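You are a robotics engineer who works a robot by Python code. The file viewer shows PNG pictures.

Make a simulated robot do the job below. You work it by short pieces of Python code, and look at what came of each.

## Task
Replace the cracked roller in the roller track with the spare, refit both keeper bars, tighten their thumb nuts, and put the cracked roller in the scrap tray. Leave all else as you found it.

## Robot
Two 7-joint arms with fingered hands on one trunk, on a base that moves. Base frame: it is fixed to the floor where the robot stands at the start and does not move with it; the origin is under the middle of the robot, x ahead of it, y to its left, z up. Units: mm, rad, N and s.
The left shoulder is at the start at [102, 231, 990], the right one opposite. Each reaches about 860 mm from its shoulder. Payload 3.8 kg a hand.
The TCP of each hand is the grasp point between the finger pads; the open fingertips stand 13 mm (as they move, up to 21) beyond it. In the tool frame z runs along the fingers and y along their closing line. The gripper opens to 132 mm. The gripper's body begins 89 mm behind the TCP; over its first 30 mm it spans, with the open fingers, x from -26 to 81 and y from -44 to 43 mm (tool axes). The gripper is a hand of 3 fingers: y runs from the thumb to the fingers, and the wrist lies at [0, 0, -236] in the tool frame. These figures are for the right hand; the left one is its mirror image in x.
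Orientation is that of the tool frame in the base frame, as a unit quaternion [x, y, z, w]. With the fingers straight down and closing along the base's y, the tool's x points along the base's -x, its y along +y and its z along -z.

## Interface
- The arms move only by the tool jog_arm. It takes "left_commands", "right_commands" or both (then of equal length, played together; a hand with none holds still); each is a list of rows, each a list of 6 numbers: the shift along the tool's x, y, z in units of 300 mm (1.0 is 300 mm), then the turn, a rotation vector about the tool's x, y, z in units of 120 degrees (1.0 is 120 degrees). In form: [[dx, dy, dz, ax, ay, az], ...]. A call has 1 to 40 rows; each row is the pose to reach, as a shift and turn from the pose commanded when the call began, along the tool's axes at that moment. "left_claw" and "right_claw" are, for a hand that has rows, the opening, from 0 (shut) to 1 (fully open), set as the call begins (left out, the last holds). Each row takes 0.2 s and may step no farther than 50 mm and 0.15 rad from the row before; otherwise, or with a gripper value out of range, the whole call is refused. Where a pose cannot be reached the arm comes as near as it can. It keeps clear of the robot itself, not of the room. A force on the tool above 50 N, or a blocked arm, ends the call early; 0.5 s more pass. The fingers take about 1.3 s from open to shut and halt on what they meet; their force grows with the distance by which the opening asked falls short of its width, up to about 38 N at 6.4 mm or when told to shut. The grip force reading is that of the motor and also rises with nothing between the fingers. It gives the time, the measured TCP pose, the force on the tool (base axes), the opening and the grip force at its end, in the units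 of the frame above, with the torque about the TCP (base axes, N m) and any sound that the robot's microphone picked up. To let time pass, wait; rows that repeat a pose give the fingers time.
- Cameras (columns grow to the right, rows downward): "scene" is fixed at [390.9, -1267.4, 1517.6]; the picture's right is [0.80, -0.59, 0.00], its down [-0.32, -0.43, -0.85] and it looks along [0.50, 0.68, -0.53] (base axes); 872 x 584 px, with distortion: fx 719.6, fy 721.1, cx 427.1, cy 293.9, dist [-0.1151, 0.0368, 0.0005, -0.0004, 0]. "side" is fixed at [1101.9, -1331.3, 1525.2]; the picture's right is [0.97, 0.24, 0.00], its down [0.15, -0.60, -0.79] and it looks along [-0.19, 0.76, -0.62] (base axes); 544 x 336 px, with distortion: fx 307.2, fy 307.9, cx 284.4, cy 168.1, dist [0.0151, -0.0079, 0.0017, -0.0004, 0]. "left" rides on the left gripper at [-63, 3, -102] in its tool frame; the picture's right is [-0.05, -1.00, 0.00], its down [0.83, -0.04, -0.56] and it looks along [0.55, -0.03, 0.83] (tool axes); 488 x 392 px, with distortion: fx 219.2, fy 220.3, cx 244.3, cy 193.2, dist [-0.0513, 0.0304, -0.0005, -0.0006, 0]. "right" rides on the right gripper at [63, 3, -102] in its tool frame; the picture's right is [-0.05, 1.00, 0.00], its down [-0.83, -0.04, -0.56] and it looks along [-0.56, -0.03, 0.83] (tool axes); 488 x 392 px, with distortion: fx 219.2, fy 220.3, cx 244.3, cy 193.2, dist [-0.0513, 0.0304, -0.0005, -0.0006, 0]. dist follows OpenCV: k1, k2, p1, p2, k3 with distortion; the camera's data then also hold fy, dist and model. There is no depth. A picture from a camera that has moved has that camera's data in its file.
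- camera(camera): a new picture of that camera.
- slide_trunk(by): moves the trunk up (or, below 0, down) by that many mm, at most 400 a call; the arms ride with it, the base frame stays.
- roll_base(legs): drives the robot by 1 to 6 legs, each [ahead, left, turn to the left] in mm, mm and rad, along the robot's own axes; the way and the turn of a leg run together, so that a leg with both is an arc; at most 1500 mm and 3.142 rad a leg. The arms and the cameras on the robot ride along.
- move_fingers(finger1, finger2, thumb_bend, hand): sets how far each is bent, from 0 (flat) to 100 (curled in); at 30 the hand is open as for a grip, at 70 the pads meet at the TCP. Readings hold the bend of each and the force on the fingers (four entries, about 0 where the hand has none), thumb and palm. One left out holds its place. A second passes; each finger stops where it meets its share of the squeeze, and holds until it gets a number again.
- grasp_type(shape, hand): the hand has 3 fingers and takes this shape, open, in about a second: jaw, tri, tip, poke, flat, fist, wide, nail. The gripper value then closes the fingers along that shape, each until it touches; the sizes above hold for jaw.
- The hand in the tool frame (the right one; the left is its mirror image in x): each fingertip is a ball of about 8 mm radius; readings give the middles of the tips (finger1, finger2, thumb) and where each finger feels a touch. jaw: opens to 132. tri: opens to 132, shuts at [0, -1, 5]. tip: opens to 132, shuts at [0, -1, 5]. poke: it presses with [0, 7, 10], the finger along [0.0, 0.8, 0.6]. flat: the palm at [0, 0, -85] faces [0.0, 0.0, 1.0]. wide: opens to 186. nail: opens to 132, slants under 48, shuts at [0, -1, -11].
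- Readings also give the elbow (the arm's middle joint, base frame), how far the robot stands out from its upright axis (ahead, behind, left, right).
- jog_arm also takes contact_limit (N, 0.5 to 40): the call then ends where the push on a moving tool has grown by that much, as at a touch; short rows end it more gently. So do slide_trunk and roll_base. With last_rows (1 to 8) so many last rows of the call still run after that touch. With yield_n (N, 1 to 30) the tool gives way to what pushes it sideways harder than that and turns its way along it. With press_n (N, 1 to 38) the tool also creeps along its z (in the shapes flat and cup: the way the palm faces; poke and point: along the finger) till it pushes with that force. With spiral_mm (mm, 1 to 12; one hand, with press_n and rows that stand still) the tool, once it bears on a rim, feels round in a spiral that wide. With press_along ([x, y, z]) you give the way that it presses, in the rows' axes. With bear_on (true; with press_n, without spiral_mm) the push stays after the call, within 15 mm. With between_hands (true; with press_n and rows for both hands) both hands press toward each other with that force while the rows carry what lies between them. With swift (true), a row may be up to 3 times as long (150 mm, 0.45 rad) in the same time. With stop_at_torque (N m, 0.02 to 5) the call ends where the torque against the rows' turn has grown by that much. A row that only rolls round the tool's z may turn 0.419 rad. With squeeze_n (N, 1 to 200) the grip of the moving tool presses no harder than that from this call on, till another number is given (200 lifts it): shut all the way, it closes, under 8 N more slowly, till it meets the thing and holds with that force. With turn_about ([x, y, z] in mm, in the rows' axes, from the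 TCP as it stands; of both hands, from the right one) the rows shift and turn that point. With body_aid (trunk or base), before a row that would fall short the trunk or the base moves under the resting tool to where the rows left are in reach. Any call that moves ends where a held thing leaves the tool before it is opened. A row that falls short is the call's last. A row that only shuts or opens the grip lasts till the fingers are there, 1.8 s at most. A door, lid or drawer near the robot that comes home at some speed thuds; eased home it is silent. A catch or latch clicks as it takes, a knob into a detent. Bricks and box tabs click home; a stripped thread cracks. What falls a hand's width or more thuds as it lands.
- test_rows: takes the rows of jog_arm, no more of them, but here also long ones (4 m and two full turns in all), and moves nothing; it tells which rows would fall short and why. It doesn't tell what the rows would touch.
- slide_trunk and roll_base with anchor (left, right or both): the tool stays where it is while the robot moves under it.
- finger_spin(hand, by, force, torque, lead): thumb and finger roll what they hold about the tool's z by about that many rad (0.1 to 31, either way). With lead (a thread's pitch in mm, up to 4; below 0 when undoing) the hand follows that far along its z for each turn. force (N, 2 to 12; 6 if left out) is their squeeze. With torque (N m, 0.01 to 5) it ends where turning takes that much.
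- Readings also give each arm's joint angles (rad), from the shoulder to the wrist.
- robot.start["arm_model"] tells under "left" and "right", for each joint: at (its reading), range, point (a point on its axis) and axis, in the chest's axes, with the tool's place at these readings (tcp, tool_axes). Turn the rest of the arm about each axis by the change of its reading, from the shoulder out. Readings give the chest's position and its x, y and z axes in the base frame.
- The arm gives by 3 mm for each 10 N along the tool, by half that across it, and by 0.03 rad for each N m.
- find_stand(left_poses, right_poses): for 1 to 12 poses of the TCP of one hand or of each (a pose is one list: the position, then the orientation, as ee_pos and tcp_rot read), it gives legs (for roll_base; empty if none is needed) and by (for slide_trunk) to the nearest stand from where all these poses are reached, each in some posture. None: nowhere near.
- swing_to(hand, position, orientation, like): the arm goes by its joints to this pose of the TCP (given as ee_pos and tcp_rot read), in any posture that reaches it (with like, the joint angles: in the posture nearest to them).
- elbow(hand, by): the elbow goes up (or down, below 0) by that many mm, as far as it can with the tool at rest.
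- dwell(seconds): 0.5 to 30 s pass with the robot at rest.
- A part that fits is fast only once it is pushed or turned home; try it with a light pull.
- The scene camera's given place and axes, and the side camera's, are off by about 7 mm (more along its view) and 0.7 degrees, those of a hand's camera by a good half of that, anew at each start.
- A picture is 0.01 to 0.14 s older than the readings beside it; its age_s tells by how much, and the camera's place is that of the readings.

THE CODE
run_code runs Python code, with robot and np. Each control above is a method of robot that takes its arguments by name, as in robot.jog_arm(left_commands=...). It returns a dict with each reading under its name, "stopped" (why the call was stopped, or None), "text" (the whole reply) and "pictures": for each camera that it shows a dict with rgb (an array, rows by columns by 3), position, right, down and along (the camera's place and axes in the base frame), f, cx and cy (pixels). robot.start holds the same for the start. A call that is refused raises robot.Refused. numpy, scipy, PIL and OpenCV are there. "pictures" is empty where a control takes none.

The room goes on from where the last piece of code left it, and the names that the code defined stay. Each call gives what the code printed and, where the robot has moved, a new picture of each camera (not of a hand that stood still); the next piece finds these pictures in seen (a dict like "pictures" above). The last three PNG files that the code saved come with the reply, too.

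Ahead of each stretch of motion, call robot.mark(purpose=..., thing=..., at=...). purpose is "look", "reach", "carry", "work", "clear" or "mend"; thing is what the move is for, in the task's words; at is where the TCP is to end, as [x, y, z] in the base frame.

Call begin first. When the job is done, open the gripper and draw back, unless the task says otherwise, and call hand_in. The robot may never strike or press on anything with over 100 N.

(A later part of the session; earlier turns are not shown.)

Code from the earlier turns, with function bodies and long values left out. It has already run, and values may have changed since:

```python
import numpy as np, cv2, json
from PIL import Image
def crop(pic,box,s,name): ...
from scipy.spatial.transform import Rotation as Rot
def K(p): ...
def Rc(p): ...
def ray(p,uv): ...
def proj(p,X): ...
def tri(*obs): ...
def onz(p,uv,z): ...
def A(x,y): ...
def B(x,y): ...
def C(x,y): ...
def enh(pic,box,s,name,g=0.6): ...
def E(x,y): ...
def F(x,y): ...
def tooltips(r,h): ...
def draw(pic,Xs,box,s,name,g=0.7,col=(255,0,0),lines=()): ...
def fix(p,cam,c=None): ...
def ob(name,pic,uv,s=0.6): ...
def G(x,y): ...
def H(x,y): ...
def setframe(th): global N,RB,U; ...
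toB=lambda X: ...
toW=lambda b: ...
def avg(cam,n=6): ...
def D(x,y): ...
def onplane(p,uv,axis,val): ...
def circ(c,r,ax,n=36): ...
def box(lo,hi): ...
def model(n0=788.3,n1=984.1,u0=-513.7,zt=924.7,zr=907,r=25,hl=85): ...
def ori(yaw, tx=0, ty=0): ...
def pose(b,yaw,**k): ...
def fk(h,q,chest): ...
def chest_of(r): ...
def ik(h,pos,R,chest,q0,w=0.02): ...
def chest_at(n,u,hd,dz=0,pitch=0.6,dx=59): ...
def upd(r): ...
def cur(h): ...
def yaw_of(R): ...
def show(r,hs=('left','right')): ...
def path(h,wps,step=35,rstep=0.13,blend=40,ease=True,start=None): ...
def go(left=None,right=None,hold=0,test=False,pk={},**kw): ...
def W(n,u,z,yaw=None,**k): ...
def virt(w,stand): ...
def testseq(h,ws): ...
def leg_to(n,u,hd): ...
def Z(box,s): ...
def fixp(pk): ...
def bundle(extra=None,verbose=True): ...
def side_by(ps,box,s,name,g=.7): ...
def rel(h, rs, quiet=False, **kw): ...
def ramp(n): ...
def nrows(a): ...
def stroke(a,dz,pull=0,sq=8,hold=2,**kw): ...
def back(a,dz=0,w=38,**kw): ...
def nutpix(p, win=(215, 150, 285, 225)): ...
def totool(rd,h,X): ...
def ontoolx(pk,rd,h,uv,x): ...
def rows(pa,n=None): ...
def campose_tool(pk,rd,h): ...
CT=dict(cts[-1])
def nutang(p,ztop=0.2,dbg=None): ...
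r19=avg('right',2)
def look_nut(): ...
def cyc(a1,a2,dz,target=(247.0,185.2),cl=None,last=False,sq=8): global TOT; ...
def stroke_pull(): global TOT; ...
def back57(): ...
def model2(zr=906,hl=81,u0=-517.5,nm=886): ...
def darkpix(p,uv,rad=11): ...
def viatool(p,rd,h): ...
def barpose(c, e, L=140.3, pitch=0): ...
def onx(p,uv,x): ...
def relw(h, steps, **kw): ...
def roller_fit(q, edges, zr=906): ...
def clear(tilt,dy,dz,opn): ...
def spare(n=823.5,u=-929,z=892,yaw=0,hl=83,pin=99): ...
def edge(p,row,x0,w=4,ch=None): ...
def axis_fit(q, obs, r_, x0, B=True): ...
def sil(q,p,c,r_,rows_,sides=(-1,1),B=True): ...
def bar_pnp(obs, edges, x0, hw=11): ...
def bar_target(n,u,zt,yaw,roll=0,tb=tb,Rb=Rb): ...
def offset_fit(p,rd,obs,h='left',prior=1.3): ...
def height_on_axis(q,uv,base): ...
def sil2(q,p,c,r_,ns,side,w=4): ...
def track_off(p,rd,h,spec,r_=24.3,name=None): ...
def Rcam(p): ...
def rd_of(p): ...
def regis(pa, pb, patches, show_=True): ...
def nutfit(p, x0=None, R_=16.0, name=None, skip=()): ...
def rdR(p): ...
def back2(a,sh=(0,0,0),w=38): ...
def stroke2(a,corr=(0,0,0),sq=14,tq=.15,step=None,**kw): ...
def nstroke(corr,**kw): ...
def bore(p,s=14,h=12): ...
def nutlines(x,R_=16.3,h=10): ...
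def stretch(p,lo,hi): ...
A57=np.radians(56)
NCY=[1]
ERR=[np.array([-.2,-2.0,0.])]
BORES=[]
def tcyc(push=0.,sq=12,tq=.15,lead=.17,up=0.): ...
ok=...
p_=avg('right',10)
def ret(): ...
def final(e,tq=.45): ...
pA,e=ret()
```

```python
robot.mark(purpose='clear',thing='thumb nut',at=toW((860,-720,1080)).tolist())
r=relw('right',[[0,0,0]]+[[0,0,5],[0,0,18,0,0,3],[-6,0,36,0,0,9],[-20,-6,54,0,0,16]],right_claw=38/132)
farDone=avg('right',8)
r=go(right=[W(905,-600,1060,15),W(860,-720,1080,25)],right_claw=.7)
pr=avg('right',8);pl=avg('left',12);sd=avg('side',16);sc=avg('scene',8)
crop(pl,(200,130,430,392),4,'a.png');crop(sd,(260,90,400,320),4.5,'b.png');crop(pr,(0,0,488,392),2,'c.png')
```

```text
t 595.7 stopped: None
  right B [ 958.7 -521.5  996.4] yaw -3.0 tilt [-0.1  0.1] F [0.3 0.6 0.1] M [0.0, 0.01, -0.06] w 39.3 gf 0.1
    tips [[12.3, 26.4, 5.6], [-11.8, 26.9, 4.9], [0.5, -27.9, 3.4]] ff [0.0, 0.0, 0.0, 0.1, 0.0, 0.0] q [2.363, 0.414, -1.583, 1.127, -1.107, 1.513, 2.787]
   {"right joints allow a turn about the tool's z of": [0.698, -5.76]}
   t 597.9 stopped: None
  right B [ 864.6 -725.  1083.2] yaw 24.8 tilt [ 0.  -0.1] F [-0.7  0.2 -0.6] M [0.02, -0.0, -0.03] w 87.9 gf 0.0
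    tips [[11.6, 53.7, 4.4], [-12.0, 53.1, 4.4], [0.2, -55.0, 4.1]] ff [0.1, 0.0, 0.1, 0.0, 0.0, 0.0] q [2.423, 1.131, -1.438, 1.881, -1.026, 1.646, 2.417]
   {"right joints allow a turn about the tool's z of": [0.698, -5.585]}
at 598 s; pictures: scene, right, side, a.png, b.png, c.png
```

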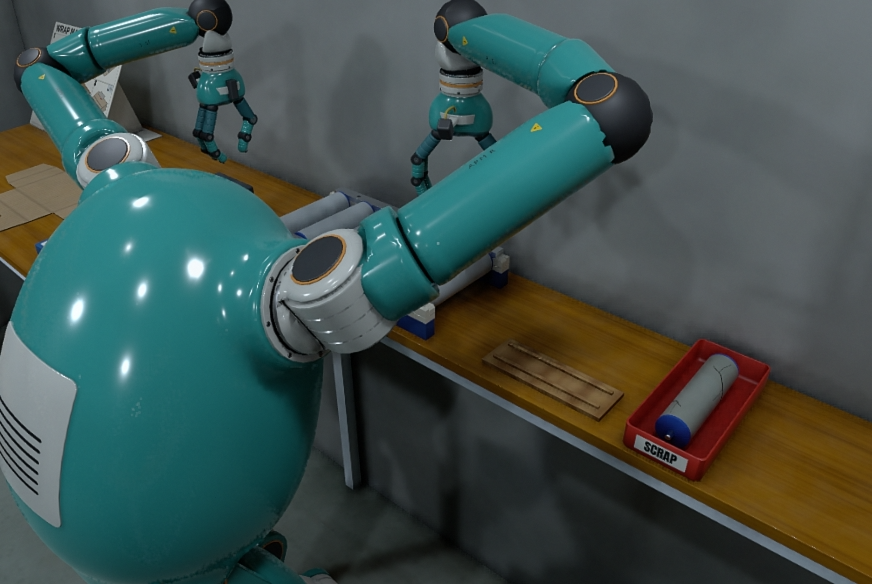

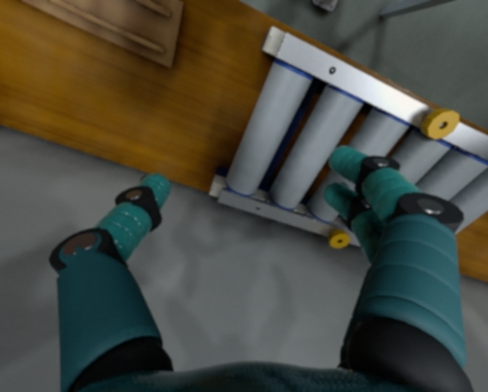

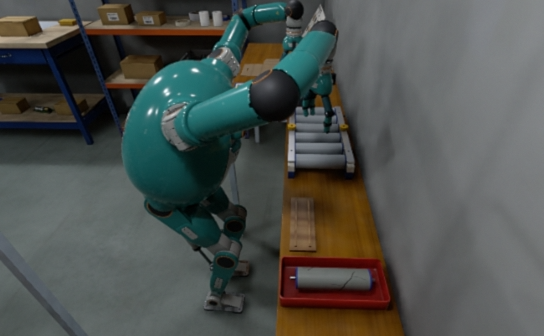

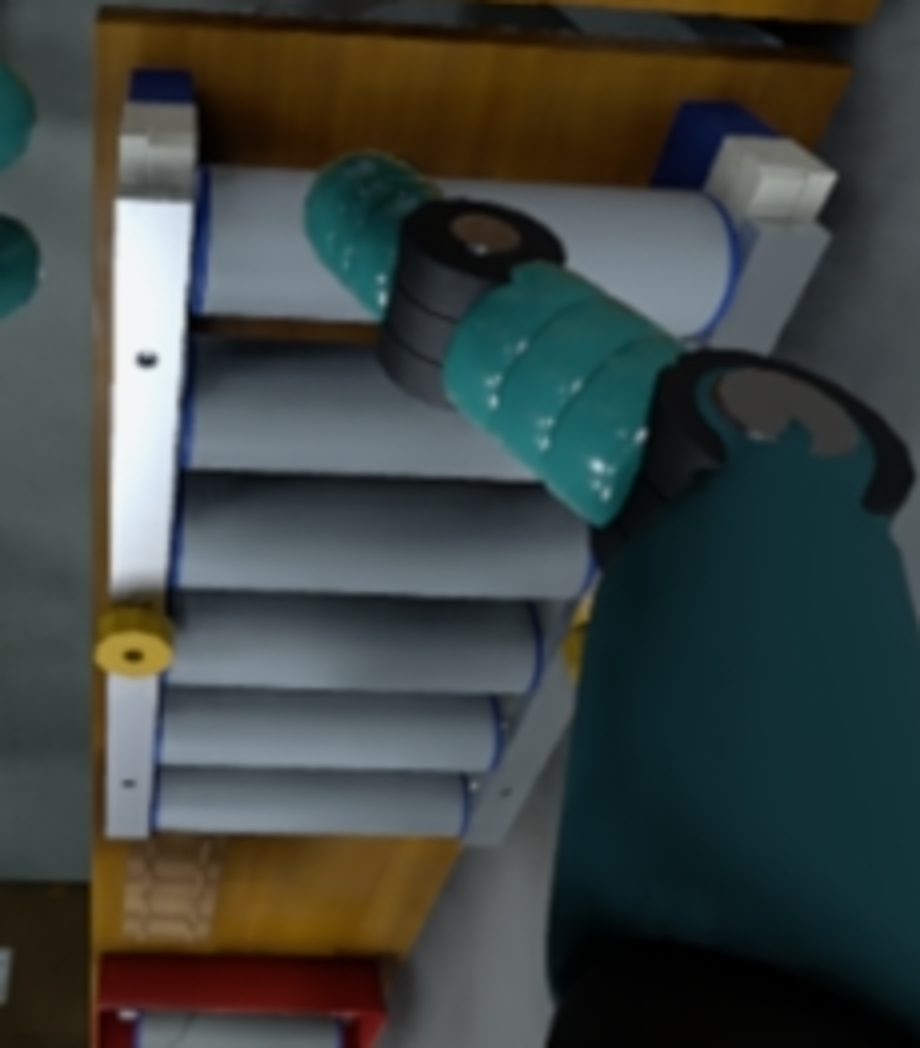

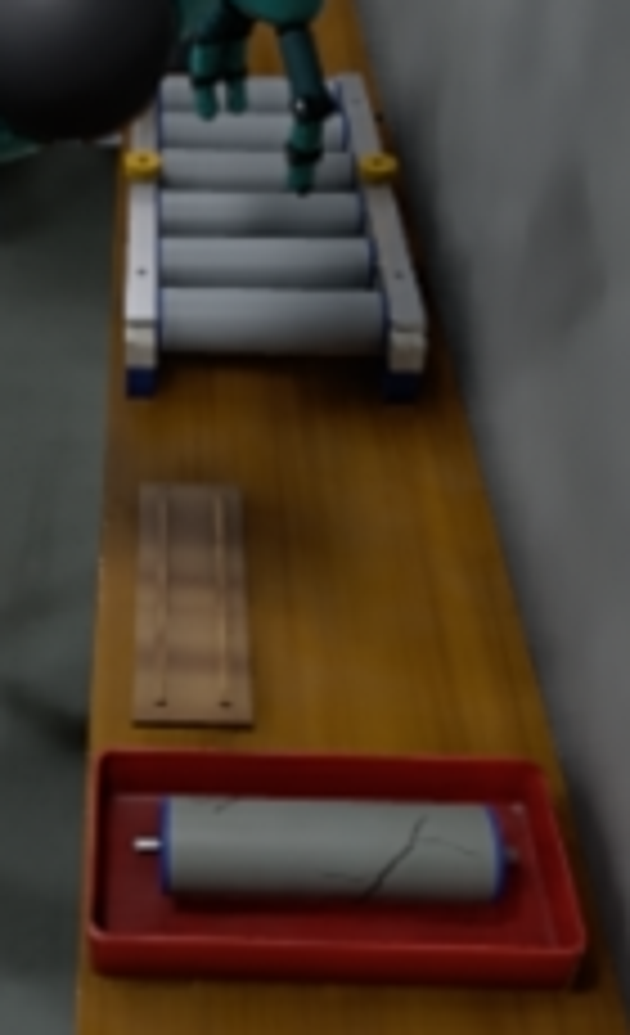

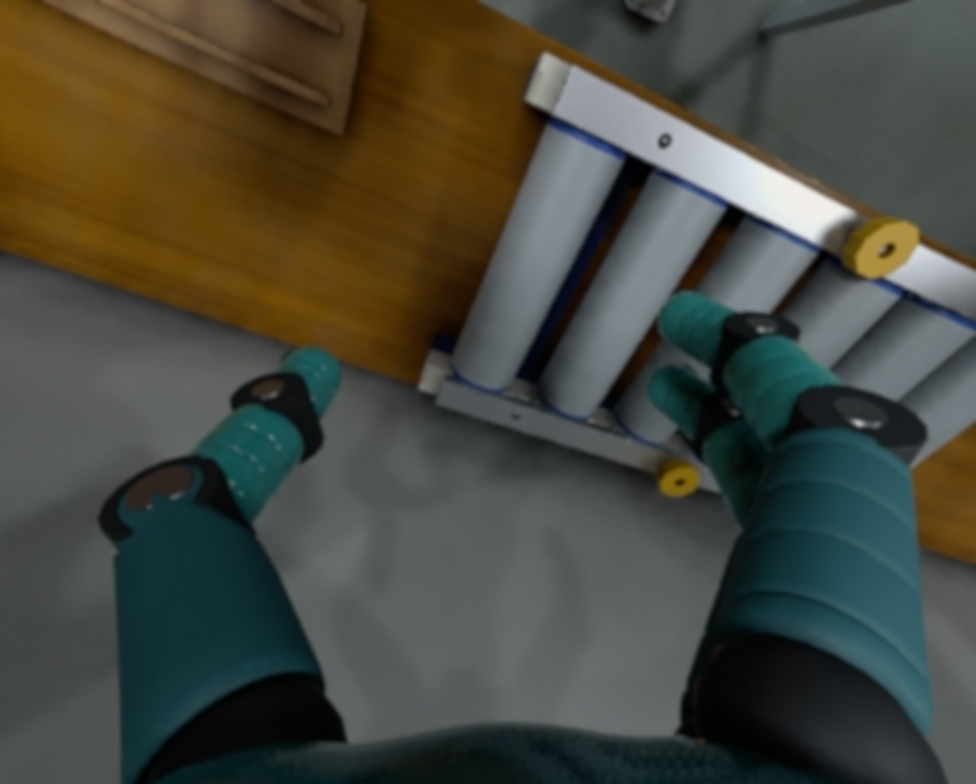

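```python
s0=robot.start['pictures']['side'];c0=robot.start['pictures']['scene']
side_by([s0,sd],(230,10,400,320),3.4,'a.png');side_by([c0,sc],(0,10,800,500),.95,'b.png')
def yc(p,uv,r_=7):
    a=p['rgb'][uv[1]-r_:uv[1]+r_+1,uv[0]-r_:uv[0]+r_+1].astype(float);w=np.clip((a[...,1]-a[...,2])/(a[...,1]+10)-.45,0,1)*(a[...,1]>.72*a[...,0]);yy,xx=np.mgrid[-r_:r_+1,-r_:r_+1]
    return np.round([uv[0]+(w*xx).sum()/w.sum(),uv[1]+(w*yy).sum()/w.sum()],2)
for uv in ((292,126),(344,127)):print(yc(s0,uv),yc(sd,uv))
```

```text
[289.8 126.8] [290.3 126.8]
[343.9 126.9] [343.4 126.8]
at 598 s; pictures: a.png, b.png
```

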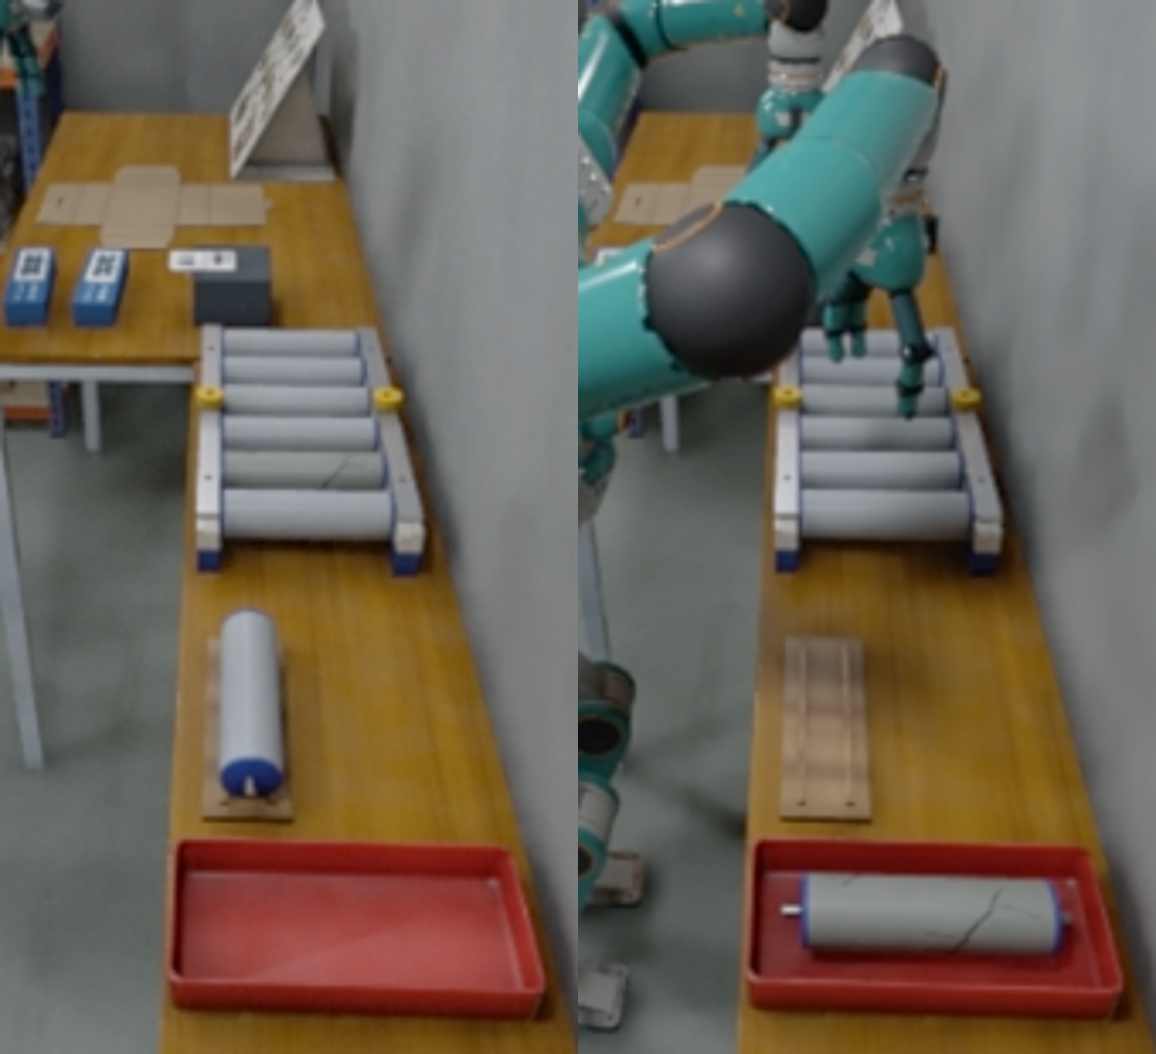

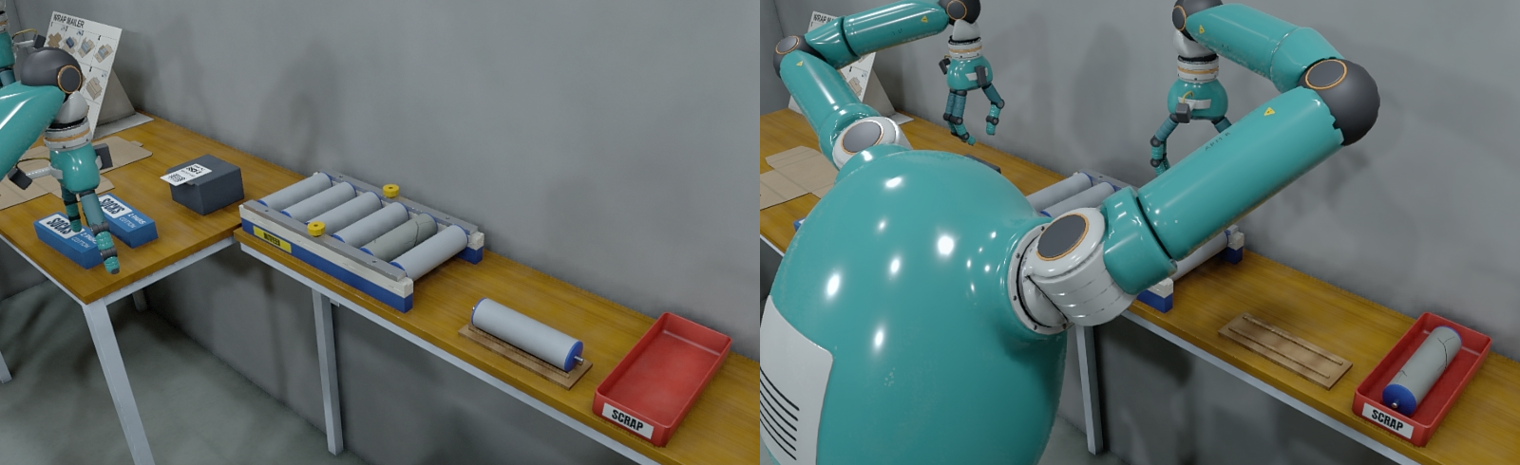

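Request:
hand_in()

```text
Handed in.
```

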